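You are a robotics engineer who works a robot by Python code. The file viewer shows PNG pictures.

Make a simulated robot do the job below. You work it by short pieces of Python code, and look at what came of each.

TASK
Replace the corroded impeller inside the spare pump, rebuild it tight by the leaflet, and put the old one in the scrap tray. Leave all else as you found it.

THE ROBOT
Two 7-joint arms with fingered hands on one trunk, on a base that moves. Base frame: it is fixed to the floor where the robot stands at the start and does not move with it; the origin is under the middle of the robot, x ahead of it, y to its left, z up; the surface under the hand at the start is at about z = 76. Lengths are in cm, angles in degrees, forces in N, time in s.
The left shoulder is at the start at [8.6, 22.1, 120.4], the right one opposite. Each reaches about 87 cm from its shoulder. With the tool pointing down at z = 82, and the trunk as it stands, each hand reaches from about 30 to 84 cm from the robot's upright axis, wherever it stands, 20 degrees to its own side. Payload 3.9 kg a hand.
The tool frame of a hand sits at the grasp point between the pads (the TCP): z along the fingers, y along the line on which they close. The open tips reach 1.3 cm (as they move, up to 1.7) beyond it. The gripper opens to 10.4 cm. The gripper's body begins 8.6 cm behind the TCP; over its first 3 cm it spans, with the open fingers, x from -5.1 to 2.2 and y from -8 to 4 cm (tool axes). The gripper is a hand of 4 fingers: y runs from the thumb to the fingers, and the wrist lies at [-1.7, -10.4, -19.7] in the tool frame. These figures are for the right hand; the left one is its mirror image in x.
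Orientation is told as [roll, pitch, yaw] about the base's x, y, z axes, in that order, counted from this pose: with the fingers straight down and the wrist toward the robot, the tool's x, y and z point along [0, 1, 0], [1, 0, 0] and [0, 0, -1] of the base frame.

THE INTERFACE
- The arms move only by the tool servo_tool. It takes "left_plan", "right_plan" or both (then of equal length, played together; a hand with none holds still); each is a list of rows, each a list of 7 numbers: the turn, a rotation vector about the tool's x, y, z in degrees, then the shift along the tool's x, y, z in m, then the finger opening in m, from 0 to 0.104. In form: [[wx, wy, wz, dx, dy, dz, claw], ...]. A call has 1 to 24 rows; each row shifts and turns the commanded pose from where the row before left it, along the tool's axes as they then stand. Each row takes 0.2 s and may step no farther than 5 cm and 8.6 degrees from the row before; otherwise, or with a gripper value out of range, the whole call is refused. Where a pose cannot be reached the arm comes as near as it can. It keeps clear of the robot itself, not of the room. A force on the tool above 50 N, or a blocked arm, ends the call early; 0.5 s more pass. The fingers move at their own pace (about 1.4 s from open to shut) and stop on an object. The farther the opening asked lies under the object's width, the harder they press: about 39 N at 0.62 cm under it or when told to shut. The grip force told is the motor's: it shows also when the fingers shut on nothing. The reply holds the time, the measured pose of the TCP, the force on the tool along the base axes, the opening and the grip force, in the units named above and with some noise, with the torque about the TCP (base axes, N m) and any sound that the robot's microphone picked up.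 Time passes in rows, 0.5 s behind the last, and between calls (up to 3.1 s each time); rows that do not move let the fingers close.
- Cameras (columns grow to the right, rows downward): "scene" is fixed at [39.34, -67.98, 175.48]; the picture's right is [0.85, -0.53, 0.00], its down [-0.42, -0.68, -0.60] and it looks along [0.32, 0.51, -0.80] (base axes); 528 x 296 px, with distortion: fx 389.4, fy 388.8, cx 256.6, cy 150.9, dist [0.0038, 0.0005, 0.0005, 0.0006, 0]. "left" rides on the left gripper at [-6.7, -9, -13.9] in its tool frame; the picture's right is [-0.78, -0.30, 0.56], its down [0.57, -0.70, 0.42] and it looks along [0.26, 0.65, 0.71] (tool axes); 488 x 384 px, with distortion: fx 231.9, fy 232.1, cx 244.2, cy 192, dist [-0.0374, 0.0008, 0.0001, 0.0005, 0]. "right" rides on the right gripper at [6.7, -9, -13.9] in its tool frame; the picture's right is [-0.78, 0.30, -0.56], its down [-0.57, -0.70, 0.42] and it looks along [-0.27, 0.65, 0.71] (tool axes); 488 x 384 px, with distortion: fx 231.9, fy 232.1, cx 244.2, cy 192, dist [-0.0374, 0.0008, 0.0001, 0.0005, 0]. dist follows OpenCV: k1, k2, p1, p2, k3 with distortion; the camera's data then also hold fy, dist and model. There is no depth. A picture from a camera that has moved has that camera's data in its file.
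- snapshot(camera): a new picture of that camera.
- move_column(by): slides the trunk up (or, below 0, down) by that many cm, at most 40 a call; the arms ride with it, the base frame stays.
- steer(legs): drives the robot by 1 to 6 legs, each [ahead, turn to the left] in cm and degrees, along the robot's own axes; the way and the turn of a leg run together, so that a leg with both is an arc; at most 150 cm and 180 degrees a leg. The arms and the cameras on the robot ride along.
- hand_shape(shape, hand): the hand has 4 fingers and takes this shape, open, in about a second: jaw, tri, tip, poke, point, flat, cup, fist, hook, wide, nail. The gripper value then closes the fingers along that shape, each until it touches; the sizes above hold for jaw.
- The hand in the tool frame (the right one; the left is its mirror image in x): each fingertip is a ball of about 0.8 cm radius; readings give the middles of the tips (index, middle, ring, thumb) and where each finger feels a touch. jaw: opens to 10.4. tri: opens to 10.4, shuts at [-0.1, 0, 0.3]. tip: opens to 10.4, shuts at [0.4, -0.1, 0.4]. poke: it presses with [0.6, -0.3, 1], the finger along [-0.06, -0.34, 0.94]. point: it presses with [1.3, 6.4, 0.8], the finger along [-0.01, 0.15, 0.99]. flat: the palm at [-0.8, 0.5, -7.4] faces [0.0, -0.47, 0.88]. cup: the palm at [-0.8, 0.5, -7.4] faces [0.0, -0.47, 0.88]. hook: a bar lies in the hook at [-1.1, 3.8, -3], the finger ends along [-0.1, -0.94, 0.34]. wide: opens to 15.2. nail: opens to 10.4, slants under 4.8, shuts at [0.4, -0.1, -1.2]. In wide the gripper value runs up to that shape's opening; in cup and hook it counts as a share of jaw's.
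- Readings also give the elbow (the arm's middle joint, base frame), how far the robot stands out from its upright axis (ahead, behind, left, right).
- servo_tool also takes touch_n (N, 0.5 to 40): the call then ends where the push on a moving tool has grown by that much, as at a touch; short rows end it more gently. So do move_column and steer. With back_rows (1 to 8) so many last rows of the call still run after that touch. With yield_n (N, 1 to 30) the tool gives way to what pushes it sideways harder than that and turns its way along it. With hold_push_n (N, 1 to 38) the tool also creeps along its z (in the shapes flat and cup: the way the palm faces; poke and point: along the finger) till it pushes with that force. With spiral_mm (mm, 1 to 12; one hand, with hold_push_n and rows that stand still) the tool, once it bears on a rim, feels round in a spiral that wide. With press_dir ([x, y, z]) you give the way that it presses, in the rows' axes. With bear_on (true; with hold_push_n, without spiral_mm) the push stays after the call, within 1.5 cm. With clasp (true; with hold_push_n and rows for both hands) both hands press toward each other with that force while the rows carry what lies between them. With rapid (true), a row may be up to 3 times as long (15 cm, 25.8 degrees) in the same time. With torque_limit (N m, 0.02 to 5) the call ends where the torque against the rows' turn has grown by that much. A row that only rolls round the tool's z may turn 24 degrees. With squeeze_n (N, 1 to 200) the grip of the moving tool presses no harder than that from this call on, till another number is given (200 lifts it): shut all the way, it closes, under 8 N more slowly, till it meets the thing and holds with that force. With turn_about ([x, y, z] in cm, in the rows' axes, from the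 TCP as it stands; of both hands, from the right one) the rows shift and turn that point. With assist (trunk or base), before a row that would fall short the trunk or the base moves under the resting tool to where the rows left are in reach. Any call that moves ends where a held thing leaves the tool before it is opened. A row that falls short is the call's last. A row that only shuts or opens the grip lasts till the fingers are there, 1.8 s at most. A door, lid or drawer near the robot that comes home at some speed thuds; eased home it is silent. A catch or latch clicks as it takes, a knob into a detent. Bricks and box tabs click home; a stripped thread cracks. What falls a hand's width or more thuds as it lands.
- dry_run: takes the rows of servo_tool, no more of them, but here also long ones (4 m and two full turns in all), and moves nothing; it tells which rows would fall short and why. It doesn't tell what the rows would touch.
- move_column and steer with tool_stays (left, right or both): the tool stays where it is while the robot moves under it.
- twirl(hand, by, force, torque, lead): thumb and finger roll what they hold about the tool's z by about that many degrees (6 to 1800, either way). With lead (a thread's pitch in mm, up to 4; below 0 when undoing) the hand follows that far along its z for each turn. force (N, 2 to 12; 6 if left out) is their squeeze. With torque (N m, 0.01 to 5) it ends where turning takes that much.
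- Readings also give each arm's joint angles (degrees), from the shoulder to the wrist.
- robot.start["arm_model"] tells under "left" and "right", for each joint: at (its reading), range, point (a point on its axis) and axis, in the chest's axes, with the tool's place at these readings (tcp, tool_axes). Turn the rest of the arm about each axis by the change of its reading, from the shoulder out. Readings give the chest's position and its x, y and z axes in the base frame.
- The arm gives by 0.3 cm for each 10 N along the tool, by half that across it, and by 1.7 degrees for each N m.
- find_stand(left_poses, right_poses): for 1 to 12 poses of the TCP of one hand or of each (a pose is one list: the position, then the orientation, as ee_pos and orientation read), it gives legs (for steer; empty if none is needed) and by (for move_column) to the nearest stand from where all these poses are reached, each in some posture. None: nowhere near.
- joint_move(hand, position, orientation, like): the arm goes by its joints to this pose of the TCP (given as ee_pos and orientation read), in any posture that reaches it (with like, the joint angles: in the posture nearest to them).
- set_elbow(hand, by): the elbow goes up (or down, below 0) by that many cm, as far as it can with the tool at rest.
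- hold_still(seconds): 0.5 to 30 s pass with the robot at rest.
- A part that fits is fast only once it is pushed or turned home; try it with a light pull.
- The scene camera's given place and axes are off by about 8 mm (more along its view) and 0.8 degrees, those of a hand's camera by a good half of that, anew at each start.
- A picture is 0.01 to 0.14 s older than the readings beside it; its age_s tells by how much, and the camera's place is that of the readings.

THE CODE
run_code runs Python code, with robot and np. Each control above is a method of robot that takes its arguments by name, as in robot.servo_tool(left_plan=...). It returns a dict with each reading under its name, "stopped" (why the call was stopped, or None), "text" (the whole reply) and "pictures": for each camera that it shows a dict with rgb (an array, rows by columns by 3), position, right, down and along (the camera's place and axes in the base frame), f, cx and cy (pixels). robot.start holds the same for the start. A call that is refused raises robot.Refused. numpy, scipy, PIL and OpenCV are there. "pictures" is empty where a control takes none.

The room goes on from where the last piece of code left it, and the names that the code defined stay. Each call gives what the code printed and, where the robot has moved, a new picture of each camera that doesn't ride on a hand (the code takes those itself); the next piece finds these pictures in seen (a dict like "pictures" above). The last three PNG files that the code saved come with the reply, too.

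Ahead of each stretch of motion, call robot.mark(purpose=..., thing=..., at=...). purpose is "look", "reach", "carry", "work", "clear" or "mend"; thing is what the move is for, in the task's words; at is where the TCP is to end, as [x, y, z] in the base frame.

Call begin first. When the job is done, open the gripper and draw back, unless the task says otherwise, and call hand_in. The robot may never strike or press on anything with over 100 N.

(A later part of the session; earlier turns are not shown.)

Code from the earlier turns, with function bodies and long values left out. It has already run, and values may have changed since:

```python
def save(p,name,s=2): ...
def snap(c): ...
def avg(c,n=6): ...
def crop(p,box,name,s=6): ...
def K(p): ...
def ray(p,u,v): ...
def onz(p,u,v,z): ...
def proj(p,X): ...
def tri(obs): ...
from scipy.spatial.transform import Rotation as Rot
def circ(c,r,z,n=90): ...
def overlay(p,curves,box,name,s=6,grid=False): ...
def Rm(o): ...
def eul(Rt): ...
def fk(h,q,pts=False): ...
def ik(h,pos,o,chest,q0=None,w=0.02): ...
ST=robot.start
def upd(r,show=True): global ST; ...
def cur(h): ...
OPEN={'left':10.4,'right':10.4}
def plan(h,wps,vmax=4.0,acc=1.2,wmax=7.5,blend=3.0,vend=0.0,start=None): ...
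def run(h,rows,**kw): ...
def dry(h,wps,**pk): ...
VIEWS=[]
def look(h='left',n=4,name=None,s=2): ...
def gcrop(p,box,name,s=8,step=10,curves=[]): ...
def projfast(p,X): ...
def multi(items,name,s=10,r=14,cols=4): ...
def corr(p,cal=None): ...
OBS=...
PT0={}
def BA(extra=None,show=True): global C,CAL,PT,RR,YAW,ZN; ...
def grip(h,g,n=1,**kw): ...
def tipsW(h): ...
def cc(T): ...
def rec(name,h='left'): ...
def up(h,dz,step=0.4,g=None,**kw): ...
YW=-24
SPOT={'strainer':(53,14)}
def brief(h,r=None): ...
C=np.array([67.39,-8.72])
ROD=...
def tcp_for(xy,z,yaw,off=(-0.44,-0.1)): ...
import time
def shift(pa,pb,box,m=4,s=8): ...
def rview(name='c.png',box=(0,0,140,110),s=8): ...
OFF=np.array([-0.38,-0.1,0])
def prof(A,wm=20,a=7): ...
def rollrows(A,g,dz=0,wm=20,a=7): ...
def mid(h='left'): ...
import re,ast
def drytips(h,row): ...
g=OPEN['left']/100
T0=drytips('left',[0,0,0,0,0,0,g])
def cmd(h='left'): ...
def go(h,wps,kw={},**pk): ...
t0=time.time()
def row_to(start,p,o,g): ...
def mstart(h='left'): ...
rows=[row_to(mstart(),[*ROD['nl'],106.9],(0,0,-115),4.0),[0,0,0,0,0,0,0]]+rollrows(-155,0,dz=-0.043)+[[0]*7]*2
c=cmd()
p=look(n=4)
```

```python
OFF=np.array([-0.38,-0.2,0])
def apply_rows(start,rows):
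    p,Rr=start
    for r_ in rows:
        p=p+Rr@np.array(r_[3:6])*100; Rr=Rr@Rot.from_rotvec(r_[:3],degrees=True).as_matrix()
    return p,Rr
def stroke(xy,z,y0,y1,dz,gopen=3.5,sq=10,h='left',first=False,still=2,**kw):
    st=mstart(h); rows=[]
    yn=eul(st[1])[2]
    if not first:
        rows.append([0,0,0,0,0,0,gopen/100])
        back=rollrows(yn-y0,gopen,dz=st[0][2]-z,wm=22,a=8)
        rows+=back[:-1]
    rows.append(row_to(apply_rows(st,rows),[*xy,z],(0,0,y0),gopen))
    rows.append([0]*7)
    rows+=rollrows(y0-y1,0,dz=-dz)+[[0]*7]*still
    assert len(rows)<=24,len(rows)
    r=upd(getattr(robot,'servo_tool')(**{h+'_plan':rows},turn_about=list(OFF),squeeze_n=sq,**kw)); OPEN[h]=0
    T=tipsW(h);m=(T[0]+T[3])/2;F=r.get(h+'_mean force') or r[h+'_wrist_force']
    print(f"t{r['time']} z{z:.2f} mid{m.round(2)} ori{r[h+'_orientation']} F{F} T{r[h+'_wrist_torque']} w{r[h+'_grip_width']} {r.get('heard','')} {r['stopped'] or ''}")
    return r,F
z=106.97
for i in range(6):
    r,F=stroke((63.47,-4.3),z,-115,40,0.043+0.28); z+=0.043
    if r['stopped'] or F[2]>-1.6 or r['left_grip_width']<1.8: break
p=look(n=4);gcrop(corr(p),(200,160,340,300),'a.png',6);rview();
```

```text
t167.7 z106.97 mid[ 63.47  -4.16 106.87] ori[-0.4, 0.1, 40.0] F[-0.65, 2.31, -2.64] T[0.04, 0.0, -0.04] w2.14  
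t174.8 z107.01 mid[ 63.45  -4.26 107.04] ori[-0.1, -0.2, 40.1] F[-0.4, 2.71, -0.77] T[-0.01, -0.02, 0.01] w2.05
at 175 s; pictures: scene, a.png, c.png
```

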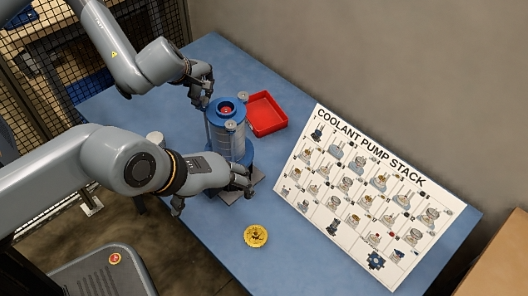

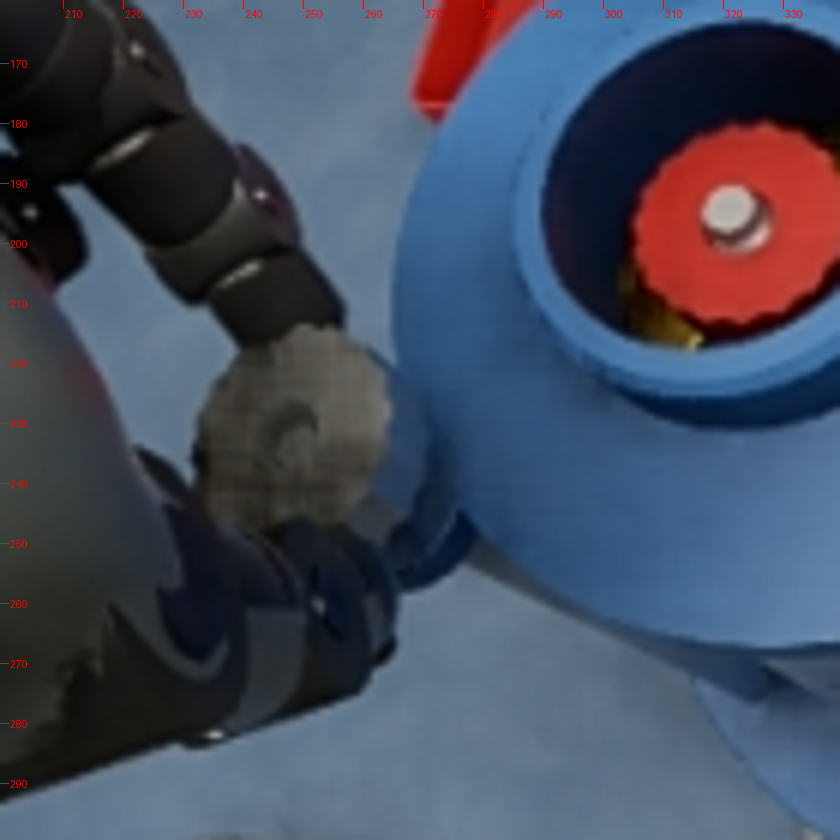

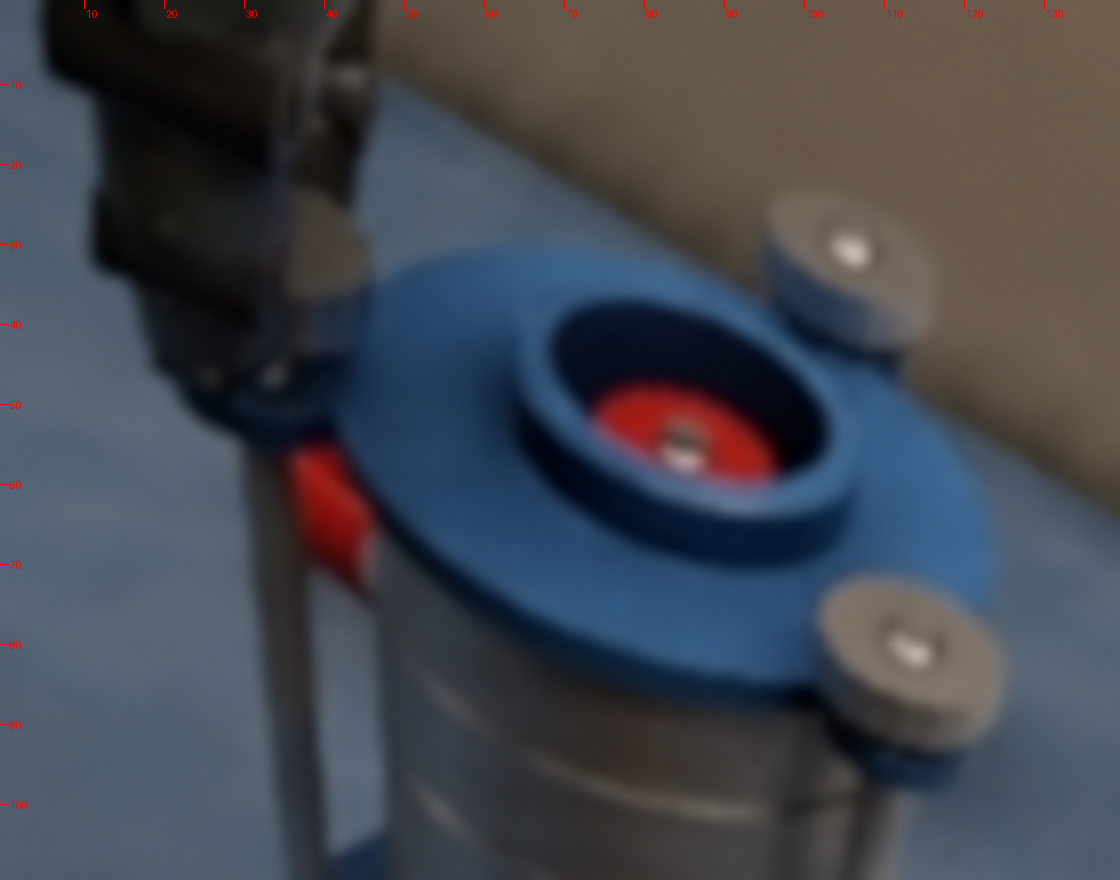

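```python
rec('nl_free')
robot.mark(purpose='carry',thing='near left thumb nut',at=[61,10,77.3])
def up(h,dz,step=0.4,g=None,still=0,**kw):
    n=max(1,int(np.ceil(abs(dz)/step-1e-6))); p,Rr=cur(h); d=Rr.T@np.array([0,0,dz/n])/100; g=(OPEN[h] if g is None else g)/100
    return run(h,[[0,0,0,*map(float,d),g]]*n+[[0,0,0,0,0,0,g]]*still,**kw)
up('left',2.0,0.4,touch_n=5)
p=look(n=6);gcrop(corr(p),(200,160,340,300),'a.png',8);rview(box=(0,0,80,70),s=12);
```

```text
t176.2 pos[63.46, -4.0, 109.36] ori[0.1, -0.1, 40.0] F[0.9, -0.4, -0.5] T[-0.01, 0.02, -0.01] w2.06 gf9.6 tips[[-0.83, 1.51, 0.38], [1.12, -0.24, -5.65], [2.96, -0.53, -6.46], [0.06, -2.2, 0.33]] touch[[-0.8, 1.01, 0.33], None, None, [-0.11, -1.63, 0.35]] q[114.8, 34.5, -92.9, 103.3, 85.9, -94.8, 128.6]
at 176 s; pictures: scene, a.png, c.png
```

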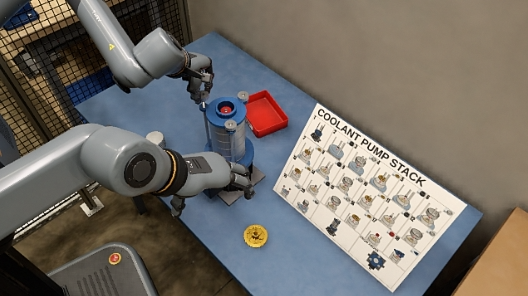

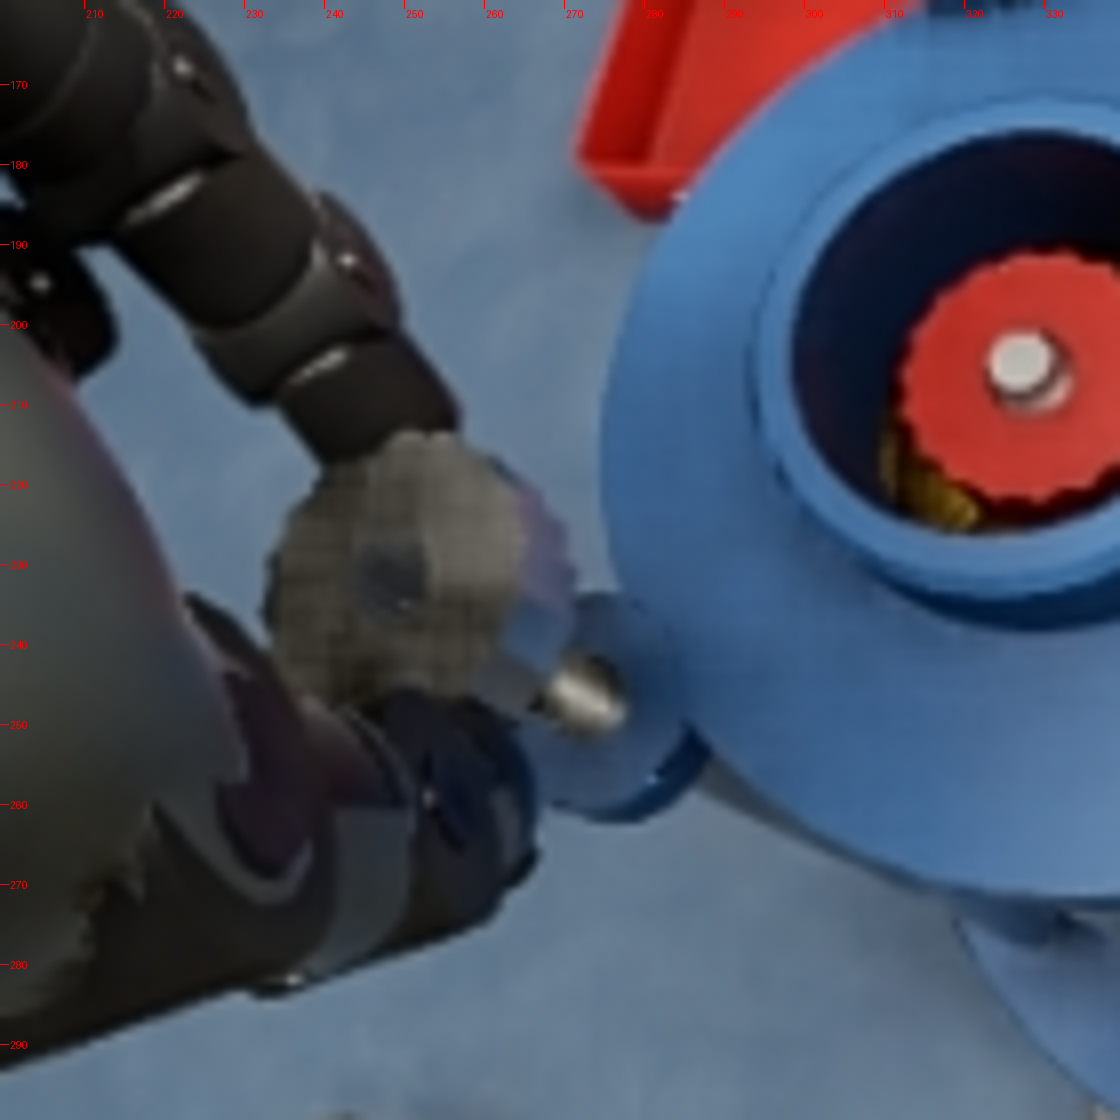

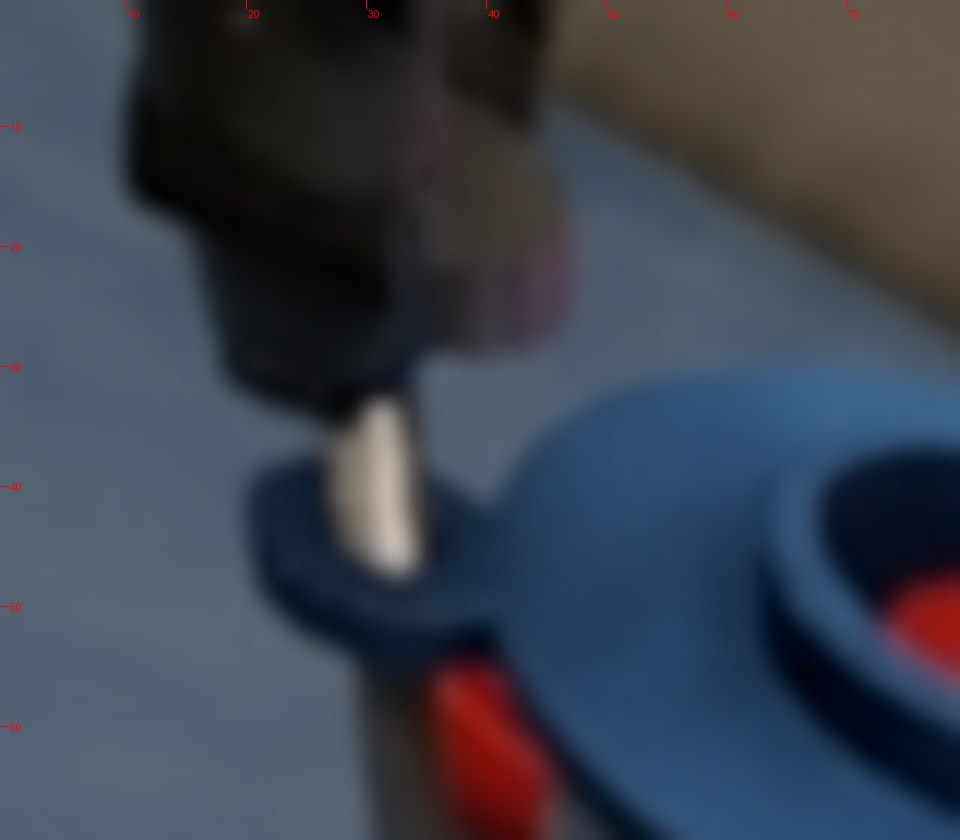

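```python
rec('nl_held')
SPOT.update(nl=(62,21),nr=(62,15.5),far=(62,10))
def to_table(name,zh,yaw=YW,off=None,via_z=112,zt=-2.6,touch=2.0):
    off=OFF if off is None else off
    t=tcp_for(SPOT[name],zh,yaw,off); p,_=cur('left')
    go('left',[((p[0],p[1],max(via_z,p[2])),None,None),((0.4*p[0]+0.6*t[0],max(6,0.4*p[1]+0.6*t[1]),max(via_z,p[2])-2),(0,0,yaw),None),(t+[0,0,10],None,None),(t,None,None)],blend=6,vmax=4.6)
    look()
    r=up('left',zt,0.2,touch_n=touch); look(); rec(name+'_table'); return r
robot.mark(purpose='carry',thing='near left thumb nut',at=list(tcp_for(SPOT['nl'],77.6,YW,OFF)))
to_table('nl',79.2,via_z=111)
gcrop(corr(VIEWS[-1]),(200,160,340,300),'a.png',8);
```

```text
t180.4 pos[62.29, 21.15, 79.11] ori[-0.2, 0.1, -23.9] F[0.1, -0.5, -0.9] T[0.01, 0.02, -0.01] w2.05 gf9.8 tips[[-0.83, 1.51, 0.38], [1.12, -0.24, -5.65], [2.96, -0.53, -6.46], [0.09, -2.13, 0.27]] touch[[-0.73, 1.06, 0.44], None, None, [-0.03, -1.57, 0.3]] q[60.9, 75.6, -102.3, 111.8, 17.8, -24.4, 76.5]
 t183.2 pos[62.22, 21.22, 77.38] ori[-0.2, 0.1, -23.9] F[0.3, 0.4, 0.7] T[0.02, 0.01, 0.0] w2.08 gf9.9 tips[[-0.83, 1.51, 0.38], [1.12, -0.24, -5.65], [2.96, -0.53, -6.46], [0.09, -2.13, 0.27]] touch[[-0.67, 0.99, 0.39], None, None, [0.04, -1.67, 0.39]] q[57.8, 73.4, -100.8, 108.8, 15.4, -23.8, 77.5]
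  STOP: stopped in row 12 (left hand): the force on the tool changed by as much as was asked; the commanded pose now lies on the row's line, as far along as the tool got
at 183 s; pictures: scene, a.png
```

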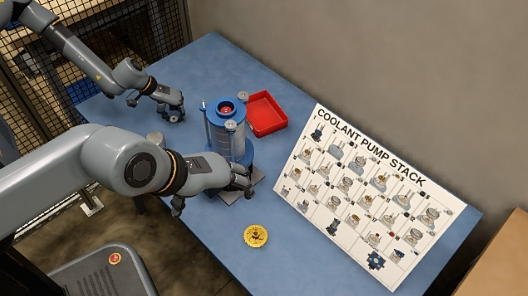

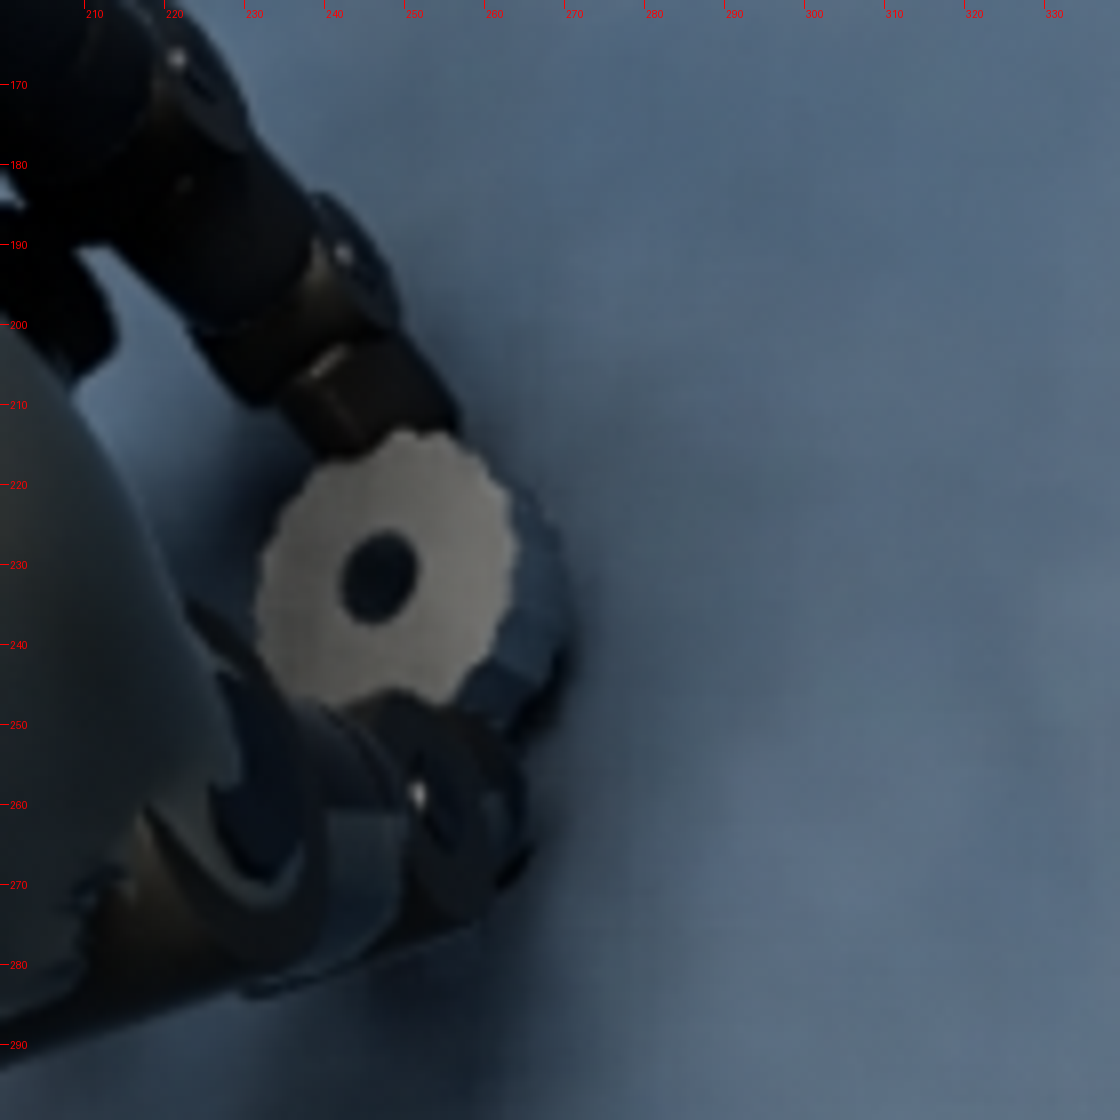

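```python
def leave(name,g,h='left'):
    robot.mark(purpose='clear',thing=name,at=list(cur(h)[0]+[0,0,5])); grip(h,g)
leave('near left thumb nut',4.2); p=look(); rec('nl_left')
t=tcp_for(ROD['nr'],106.85,-95,OFF)
robot.mark(purpose='reach',thing='near right thumb nut',at=list(t))
p0=cur('left')[0]
go('left',[(p0+[0,0,12],None,None),((63,8,113),(0,0,-45),None),(t+[0,0,6],(0,0,-95),3.9),(t+[0,0,2.2],None,None)],blend=6,vmax=4.6)
p=look(n=6);gcrop(corr(p),(180,140,360,320),'a.png',6,curves=[circ(ROD[k],1.4,ZN) for k in('nr','far')]+[circ(C,2.5,106.5)]);rview();
print(mid(),ROD['nr'])
```

```text
t184.8 pos[62.22, 21.21, 77.36] ori[-0.2, 0.1, -23.9] F[-0.12, 0.19, 0.31] T[0.02, -0.02, -0.01] w4.24 gf0.0 tips[[-0.86, 2.8, 0.39], [1.13, -0.38, -4.59], [2.95, -0.74, -5.39], [-0.01, -2.99, 0.32]] touchNone q[57.8, 73.4, -100.8, 108.8, 15.4, -23.8, 77.5]
 t189.3 pos[66.12, -14.52, 109.04] ori[0.2, 0.3, -94.9] F[-0.6, -1.1, -0.2] T[-0.01, 0.04, -0.02] w3.95 gf0.1 tips[[-0.97, 2.53, 0.44], [1.13, -0.38, -4.59], [2.95, -0.74, -5.39], [-0.02, -2.93, 0.36]] touchNone q[100.0, 28.8, -75.3, 72.6, 122.4, -61.9, -35.1]
[ 65.75847484 -14.28826852 109.03972076] [ 65.62501298 -14.24492722]
at 189 s; pictures: scene, a.png, c.png
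```

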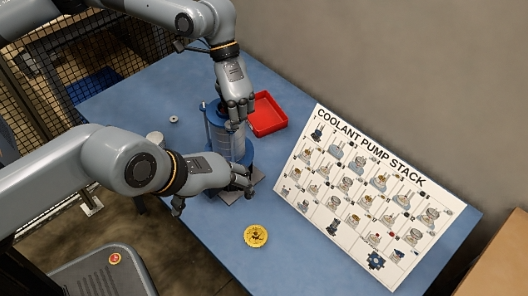

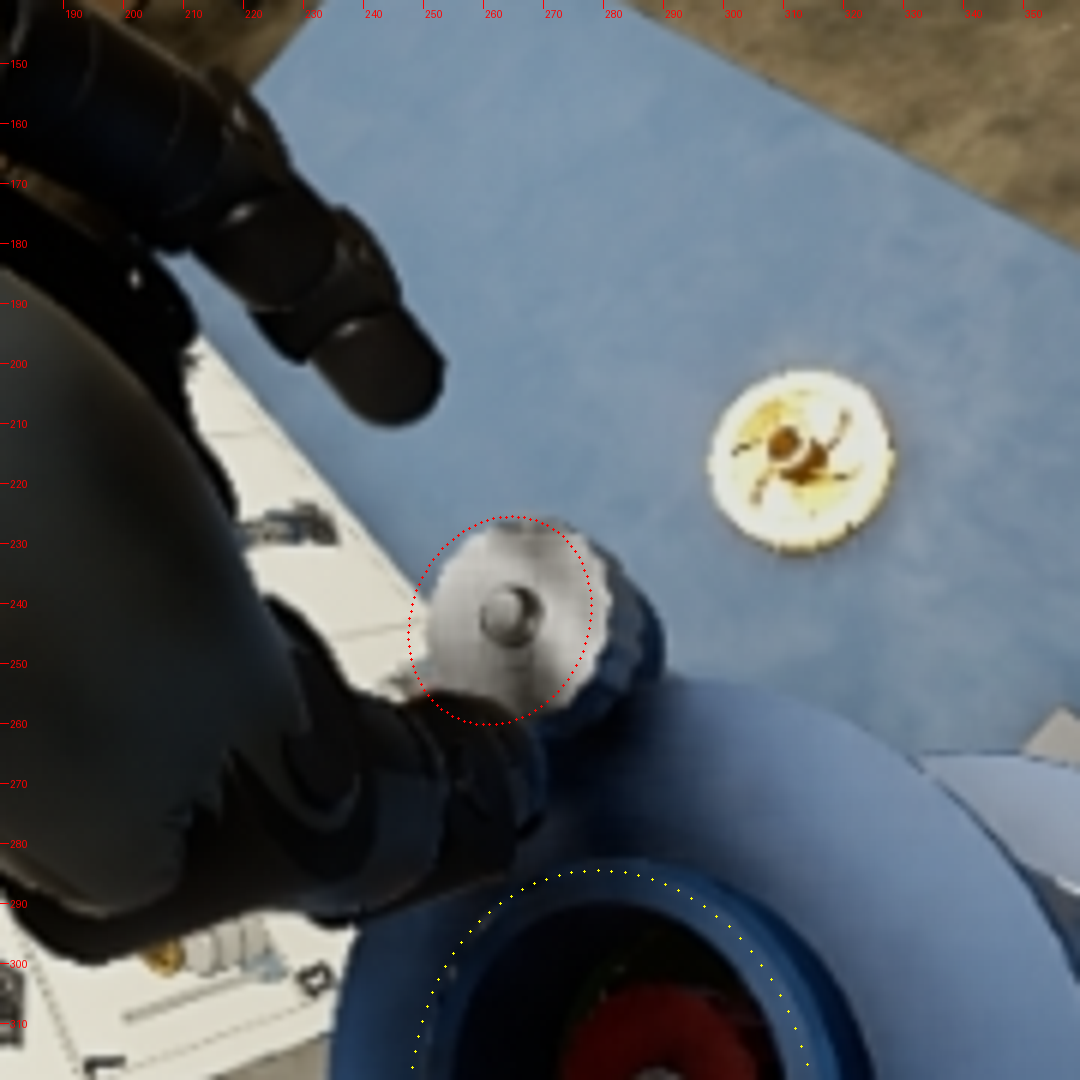

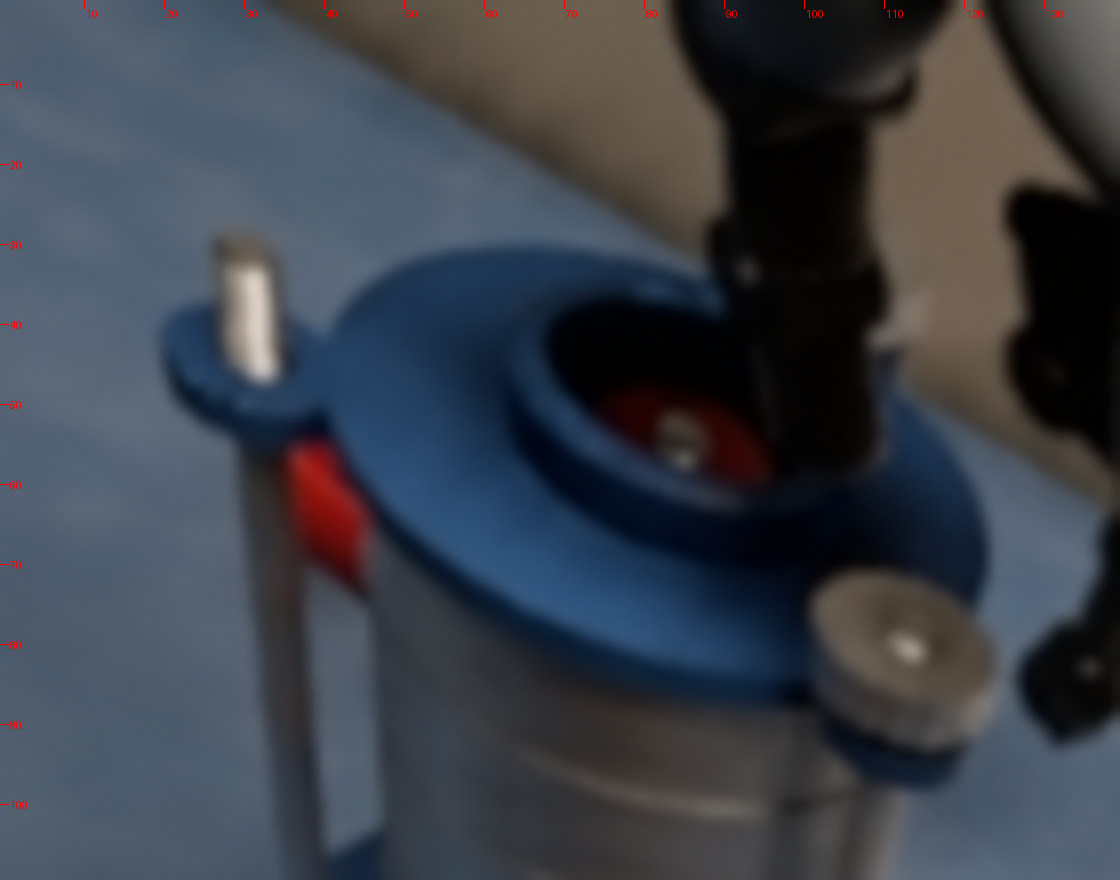

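```python
for i,v in enumerate(VIEWS): print(i,v['tcp'][0],eul(v['tcp'][1]).round(0))
```

```text
0 [ 67.36  -9.1  113.3 ] [  0.   0. -18.]
1 [ 67.36  -9.1  113.3 ] [  0.   0. -18.]
2 [ 67.59  -8.75 108.26] [ -0.  -0. -24.]
3 [ 67.47  -8.81 111.52] [ -0.  -0. -24.]
4 [52.74 14.04 81.01] [  0.   0. -24.]
5 [52.84 14.04 79.  ] [  0.   0. -24.]
6 [ 63.44  -4.37 111.91] [  0.  -0. -10.]
7 [ 63.53  -3.91 106.97] [ 0. -0.  5.]
8 [ 63.4   -4.22 107.03] [-1.  0.  5.]
9 [ 63.68  -4.09 108.37] [-1.  0. 96.]
10 [ 63.75  -4.93 106.93] [  -0.    0. -115.]
11 [ 63.45  -3.87 106.83] [-0. -0. 40.]
12 [ 63.45  -3.82 107.02] [-0.  0. 40.]
13 [ 63.49  -3.75 107.43] [-0. -0. 40.]
14 [ 63.46  -4.   109.36] [ 0. -0. 40.]
15 [62.29 21.15 79.11] [ -0.   0. -24.]
16 [62.22 21.22 77.38] [ -0.   0. -24.]
17 [62.22 21.21 77.36] [ -0.   0. -24.]
18 [ 66.12 -14.52 109.04] [  0.   0. -95.]
at 189 s; pictures: none, as the robot has not moved
```

```python
V=VIEWS
OBS+=[('shaft',V[6],288.8,196.2),('nl',V[6],274.1,251.4),('nr',V[6],340.5,161.4),('far',V[6],249.6,170.8),('imp',V[6],462.5,195.5),
('shaft',V[7],283.9,170.3),('nl',V[7],247.8,231.6),('shaft',V[8],282.3,173.1),('shaft',V[9],324.5,276.6),('nltip',V[10],248.5,233.3),
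('shaft',V[11],318.7,190.8),('shaft',V[14],327.1,204.8),('nr',V[18],265.2,242.2),('imp',V[18],313.2,216.3),
('lTL',V[6],254.5,94.7),('lBL',V[6],362.3,192.3),('lBR',V[6],471.3,40),('bL',V[6],325.4,292.7),('bL',V[7],318.2,281.7),('bL',V[8],315.1,282.6),('pNL',V[6],364.5,317.2)]
PT0['shaft']=np.array([67.39,-8.72,105.2]);PT0['nltip']=np.array([63.5,-4.4,107.05])
def extra(x,pt,cal):
    return np.r_[(pt['shaft'][:2]-x[18:20])/0.02,(pt['nltip'][:2]-pt['nl'][:2])/0.02,(pt['nltip'][2]-x[22]-0.27)/0.05,(x[18:20]-[67.39,-8.71])/0.08,(x[22]-106.8)/0.15]
BA(extra)
```

```text
{'left': array([-0.03,  0.37,  0.36, -0.09, -0.07,  0.48]), 'right': array([ 0.13,  0.22, -0.9 , -0.05,  0.37, -0.04]), 'scene': array([-0.3 ,  0.27, -0.4 ,  0.32,  0.29, -0.62])}
pump [ 67.44  -8.51  12.38   5.8  106.8 ] [0.02 0.02 0.15 0.02 0.13]
{'imp': array([ 63.46, -29.31,  76.75]), 'bL': array([65.66, -0.12, 76.91]), 'bR': array([ 69.49, -17.1 ,  76.65]), 'lBR': array([ 84.66, -60.34,  76.99]), 'pNL': array([58.75, -2.98, 76.72]), 'lTL': array([ 90.25, -16.11, 102.81]), 'pFL': array([7.369e+01, 3.000e-02, 7.604e+01]), 'lBL': array([ 75.69, -19.36,  77.04]), 'pFR': array([ 76.52, -14.04,  76.65]), 'pNR': array([ 62.03, -17.4 ,  76.53]), 'shaft': array([ 67.46,  -8.51, 105.86]), 'nltip': array([ 63.53,  -4.24, 107.14]), 'far': array([ 73.1 ,  -7.27, 106.8 ]), 'nl': array([ 63.53,  -4.23, 106.8 ]), 'nr': array([ 65.68, -14.04, 106.8 ])}
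rms 0.38 [('shaft', 'left', array([-1. , -0.2])), ('shaft', 'left', array([0.3, 1.3]))]
at 189 s; pictures: none, as the robot has not moved
```

```python
C=np.array([67.44,-8.52])
ROD={k:C+5.8*np.array([np.cos(np.radians(YAW+a)),np.sin(np.radians(YAW+a))]) for k,a in(('far',0),('nl',120),('nr',240))}
t=tcp_for(ROD['nr'],106.85,-78,OFF)
go('left',[(t+[0,0,1.4],(0,0,-78),3.7),(t,None,None)],vmax=0.7,acc=0.4,wmax=6,blend=0.4,kw=dict(touch_n=4))
print(mid(),ROD['nr']); Rb=avg('right',6)|{'hand':'right'}; look()
if not ST['stopped']:
    robot.mark(purpose='work',thing='near right thumb nut',at=list(tcp_for(ROD['nr'],107.2,50,OFF)))
    z=106.85
    for i in range(3):
        r,F=stroke(ROD['nr'],z,-78,50,0.036,sq=14 if i==0 else 10,first=(i==0),still=0); z+=0.02
        if r['stopped'] or r['left_grip_width']<1.8: break
p=look(n=6);gcrop(corr(p),(200,160,340,300),'a.png',6,curves=[circ(ROD['nr'],1.4,ZN)]);rview();
```

```text
t191.1 pos[66.1, -14.21, 106.83] ori[-0.1, 0.2, -78.0] F[-0.9, -1.4, 0.8] T[0.04, 0.02, 0.0] w3.77 gf0.0 tips[[-0.94, 2.46, 0.37], [1.13, -0.38, -4.59], [2.95, -0.74, -5.39], [0.02, -2.72, 0.25]] touchNone q[102.6, 34.2, -84.6, 84.7, 114.5, -47.7, -11.5]
[ 65.68672287 -14.09338026 106.83136135] [ 65.68473844 -14.04802468]
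t194.9 z106.85 mid[ 65.64 -14.07 106.42] ori[0.1, -0.1, 49.9] F[-1.0, -0.3, 0.3] T[0.02, 0.0, -0.03] w2.08  
t201.0 z106.87 mid[ 65.65 -14.05 106.6 ] ori[-0.2, -0.2, 50.1] F[0.7, 0.7, 0.5] T[-0.01, -0.02, -0.04] w2.12  
t207.2 z106.89 mid[ 65.62 -13.96 106.48] ori[-0.2, -0.4, 49.9] F[0.1, 0.6, -0.5] T[0.0, -0.01, -0.04] w2.23
at 207 s; pictures: scene, a.png, c.png
```

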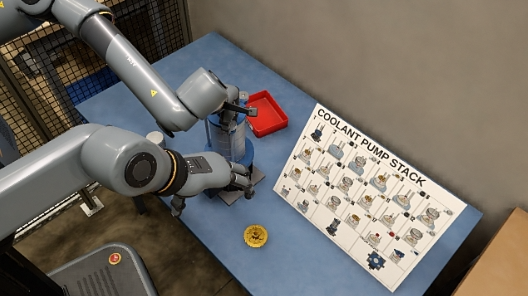

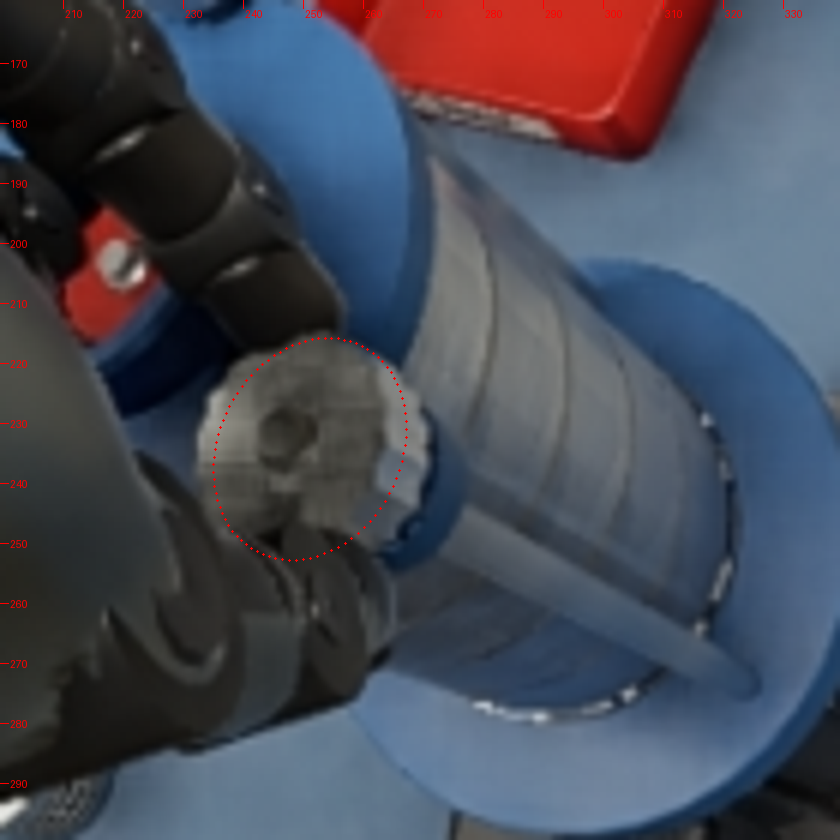

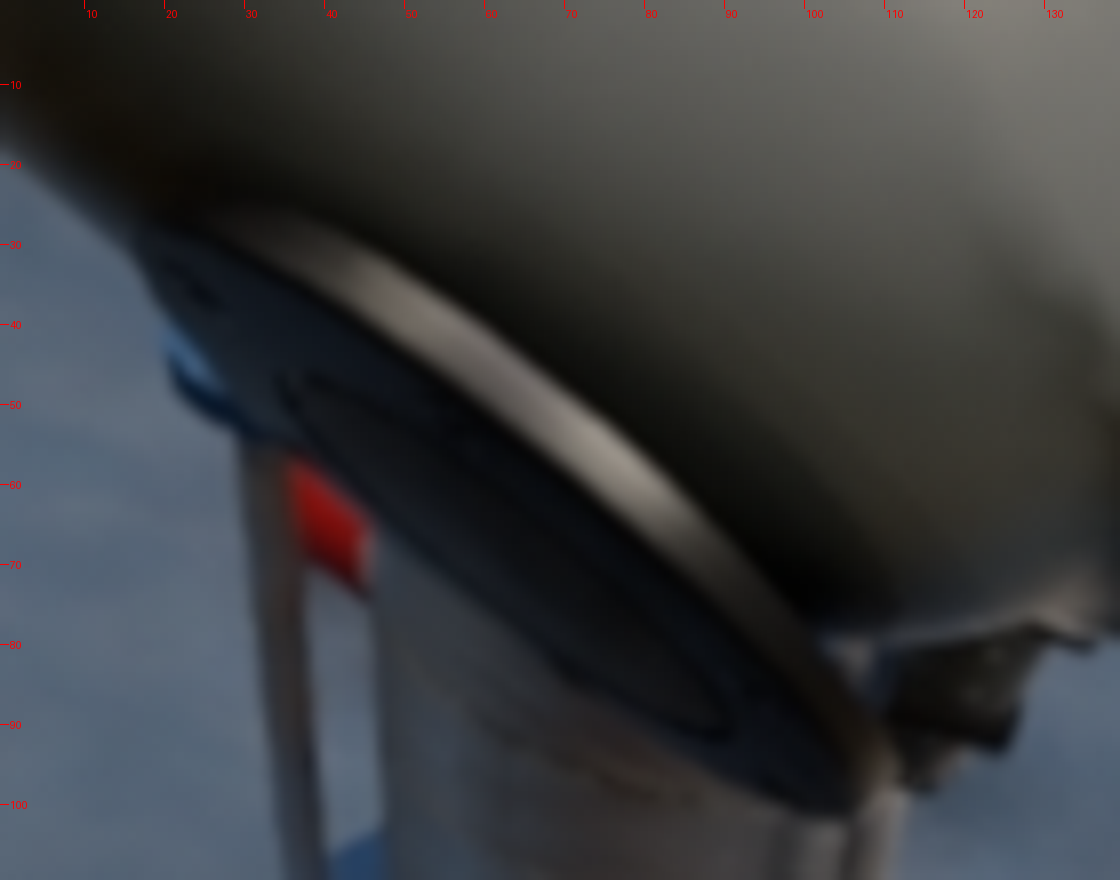

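```python
def undo(xy,z,y0,y1,n_plain,n_max,first=False,sq0=14,gopen=3.5):
    dz=(y1-y0)/3600
    for i in range(n_max):
        bias=0.3 if i>=n_plain else 0
        r,F=stroke(xy,z,y0,y1,dz+bias,sq=sq0 if (first and i==0) else 10,first=(first and i==0),still=2 if bias else 0,gopen=gopen); z+=dz
        if r['stopped'] or r['left_grip_width']<1.8: print('TROUBLE');return z,False
        if bias and F[2]>-1.5: return z,True
    return z,False
z,free=undo(ROD['nr'],106.91,-78,50,6,11); print(z,free)
p=look(n=6);gcrop(corr(p),(200,160,340,300),'a.png',6,curves=[circ(ROD['nr'],1.4,ZN)]);
```

```text
t213.4 z106.91 mid[ 65.58 -13.97 106.57] ori[0.1, 0.1, 50.0] F[-1.5, 1.0, 0.3] T[0.06, -0.01, -0.03] w2.04  
t219.5 z106.95 mid[ 65.55 -14.07 106.64] ori[0.0, -0.1, 50.1] F[-1.3, 0.2, 0.3] T[-0.03, -0.01, 0.0] w2.21  
t225.7 z106.98 mid[ 65.53 -14.04 106.77] ori[0.2, 0.3, 50.0] F[1.2, -1.2, -0.6] T[0.05, -0.02, -0.02] w2.26  
t232.0 z107.02 mid[ 65.54 -14.17 106.71] ori[-0.1, 0.1, 50.0] F[-0.1, 0.1, 0.8] T[0.02, 0.03, 0.01] w2.06  
t238.2 z107.05 mid[ 65.57 -14.16 106.62] ori[0.1, -0.1, 50.2] F[-0.4, 2.0, -0.1] T[0.03, -0.03, 0.02] w2.17  
t244.6 z107.09 mid[ 65.69 -14.03 106.77] ori[0.0, -0.3, 50.0] F[-0.3, -0.7, -0.3] T[0.01, 0.01, -0.03] w2.11  
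t250.8 z107.12 mid[ 65.57 -14.   106.88] ori[-0.1, 0.0, 50.0] F[-0.68, 0.09, -3.67] T[0.03, 0.01, -0.02] w1.88  
t257.8 z107.16 mid[ 65.71 -13.95 106.85] ori[0.0, -0.3, 49.9] F[-1.97, 1.94, -4.45] T[0.0, 0.01, -0.01] w1.96  
t265.9 z107.19 mid[ 65.64 -14.16 107.04] ori[0.2, 0.2, 50.1] F[-0.26, 0.31, -0.61] T[-0.02, 0.0, 0.0] w2.03  
107.23000000000005 True
at 266 s; pictures: scene, a.png
```

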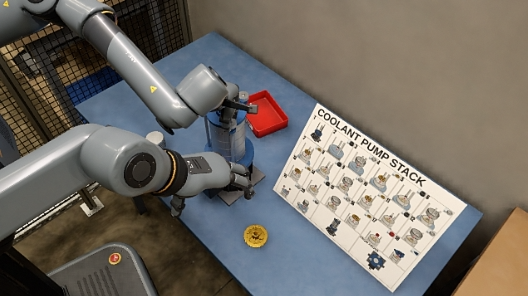

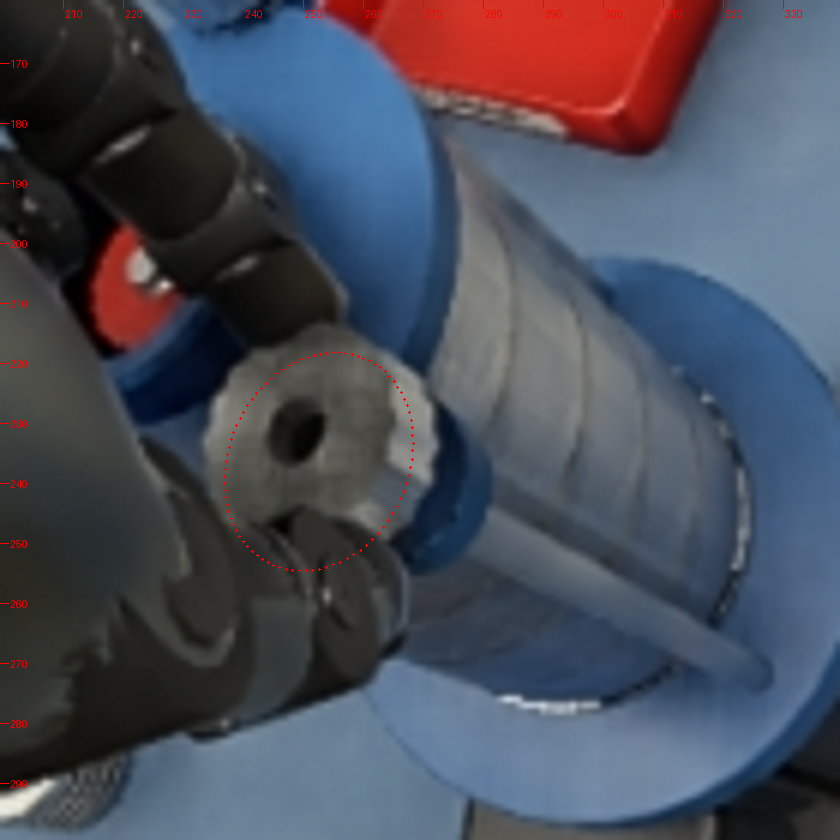

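```python
rec('nr_free')
robot.mark(purpose='carry',thing='near right thumb nut',at=list(tcp_for(SPOT['nr'],77.5,YW,OFF)))
r=up('left',2.0,0.5,touch_n=5)
if not r['stopped']:
    look();rec('nr_held')
    to_table('nr',78.6,via_z=113,zt=-1.8)
    gcrop(corr(VIEWS[-1]),(200,160,340,300),'a.png',6)
```

```text
t267.1 pos[65.36, -13.68, 109.56] ori[0.2, 0.3, 50.1] F[-1.0, -0.4, -0.7] T[0.0, -0.01, -0.01] w2.04 gf4.5 tips[[-0.76, 1.74, 0.5], [1.13, -0.35, -5.47], [2.99, -0.48, -6.14], [0.03, -2.19, 0.25]] touch[[-0.57, 1.13, 0.44], None, None, [-0.17, -1.57, 0.24]] q[121.2, 9.3, -97.0, 70.3, 97.8, -96.7, 128.4]
 t271.8 pos[62.32, 15.66, 78.65] ori[-0.3, 0.1, -24.0] F[0.2, 0.3, -0.5] T[-0.01, 0.03, 0.01] w2.1 gf4.6 tips[[-0.79, 1.68, 0.4], [1.03, -0.34, -5.66], [3.0, -0.47, -6.31], [0.02, -2.09, 0.29]] touch[[-0.67, 1.21, 0.5], None, None, [-0.29, -1.63, 0.33]] q[67.6, 67.7, -108.7, 111.0, 14.5, -29.1, 86.1]
 t273.8 pos[62.29, 15.71, 77.61] ori[-0.3, 0.1, -24.0] F[0.3, -0.9, -0.5] T[-0.02, 0.0, 0.01] w1.96 gf6.0 tips[[-0.81, 1.58, 0.36], [1.1, -0.32, -5.58], [3.0, -0.47, -6.31], [-0.03, -2.19, 0.26]] touch[[-0.69, 1.06, 0.44], None, None, [-0.17, -1.6, 0.3]] q[65.7, 66.7, -107.8, 109.4, 13.2, -28.7, 86.5]
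  STOP: stopped in row 8 (left hand): the force on the tool changed by as much as was asked; the commanded pose now lies on the row's line, as far along as the tool got
at 274 s; pictures: scene, a.png
```

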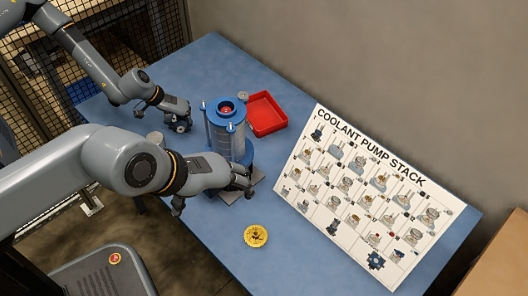

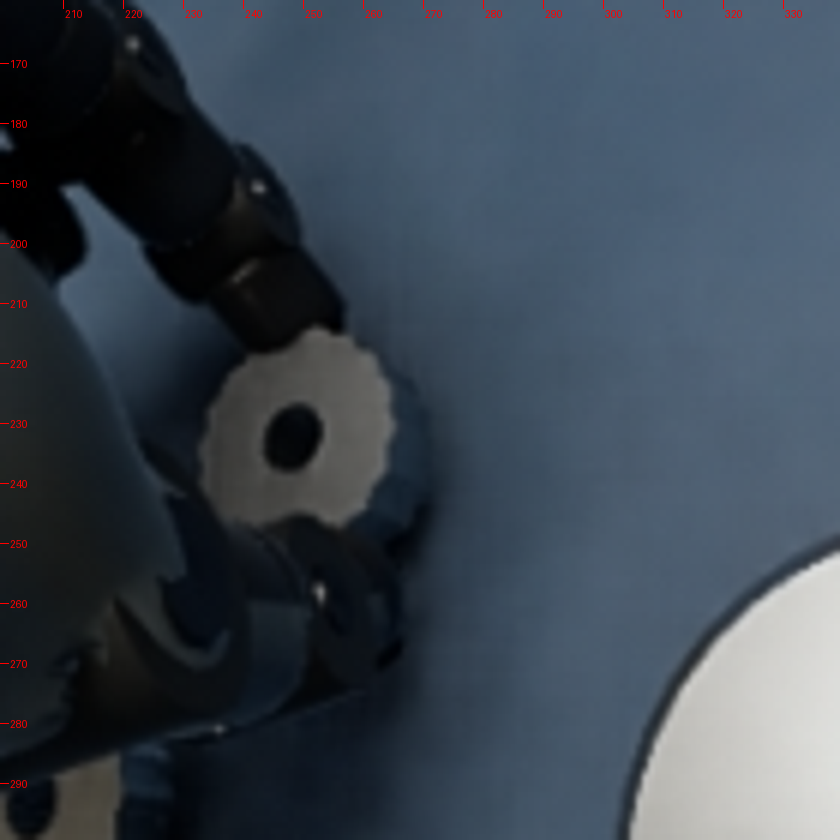

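```python
leave('near right thumb nut',4.2); p=look(); rec('nr_left')
t=tcp_for(ROD['far'],106.85,-100,OFF)
robot.mark(purpose='reach',thing='far thumb nut',at=list(t))
p0=cur('left')[0]
wp=[(p0+[0,0,12],None,None),((67,8,112),(0,0,-55),None),(t+[0,0,5.5],(0,0,-100),3.8),(t+[0,0,1.8],None,None)]
rows=plan('left',wp,start=cmd(),blend=6,vmax=4.6); d=robot.dry_run(left_plan=rows); print(len(rows),d['text'])
if d['text'].startswith('every'):
    run('left',rows); print(mid(),ROD['far'])
    p=look(n=6);gcrop(corr(p),(180,140,360,320),'a.png',6,curves=[circ(ROD[k],1.4,ZN) for k in('far',)]+[circ(C,2.5,106.5)])
    print(robot.dry_run(left_plan=[[0,0,0,0,0,.018,.038]]+rollrows(-112,3.8))['text'])
```

```text
t275.2 pos[62.29, 15.72, 77.6] ori[-0.3, 0.1, -24.0] F[0.09, 0.03, 0.11] T[0.02, -0.02, -0.03] w3.93 gf0.0 tips[[-0.9, 2.73, 0.55], [1.12, -0.36, -4.6], [3.02, -0.63, -5.46], [-0.04, -2.96, 0.28]] touchNone q[65.7, 66.7, -107.8, 109.4, 13.2, -28.7, 86.5]
18 every row is in reach
left fingertips at the last pose, as now bent (base frame): [[72.1, -10.1, 108.1], [74.6, -7.3, 113.3], [76.5, -7.4, 114.1], [74.0, -4.6, 108.3]]
 t279.3 pos[73.48, -7.61, 108.63] ori[0.0, 0.2, -100.1] F[-0.1, -0.3, -0.1] T[-0.02, 0.02, 0.0] w3.69 gf0.0 tips[[-0.95, 2.65, 0.51], [1.05, -0.45, -4.64], [3.04, -0.72, -5.41], [0.04, -2.79, 0.3]] touchNone q[100.3, 21.2, -75.8, 42.2, 130.9, -77.1, -60.2]
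[ 73.14096192  -7.34646121 108.63069813] [73.10504058 -7.27608876]
every row is in reach
left fingertips at the last pose, as now bent (base frame): [[76.2, -7.9, 106.3], [72.9, -6.6, 111.4], [72.2, -4.8, 112.2], [70.7, -8.1, 106.5]]
at 279 s; pictures: scene, a.png
```

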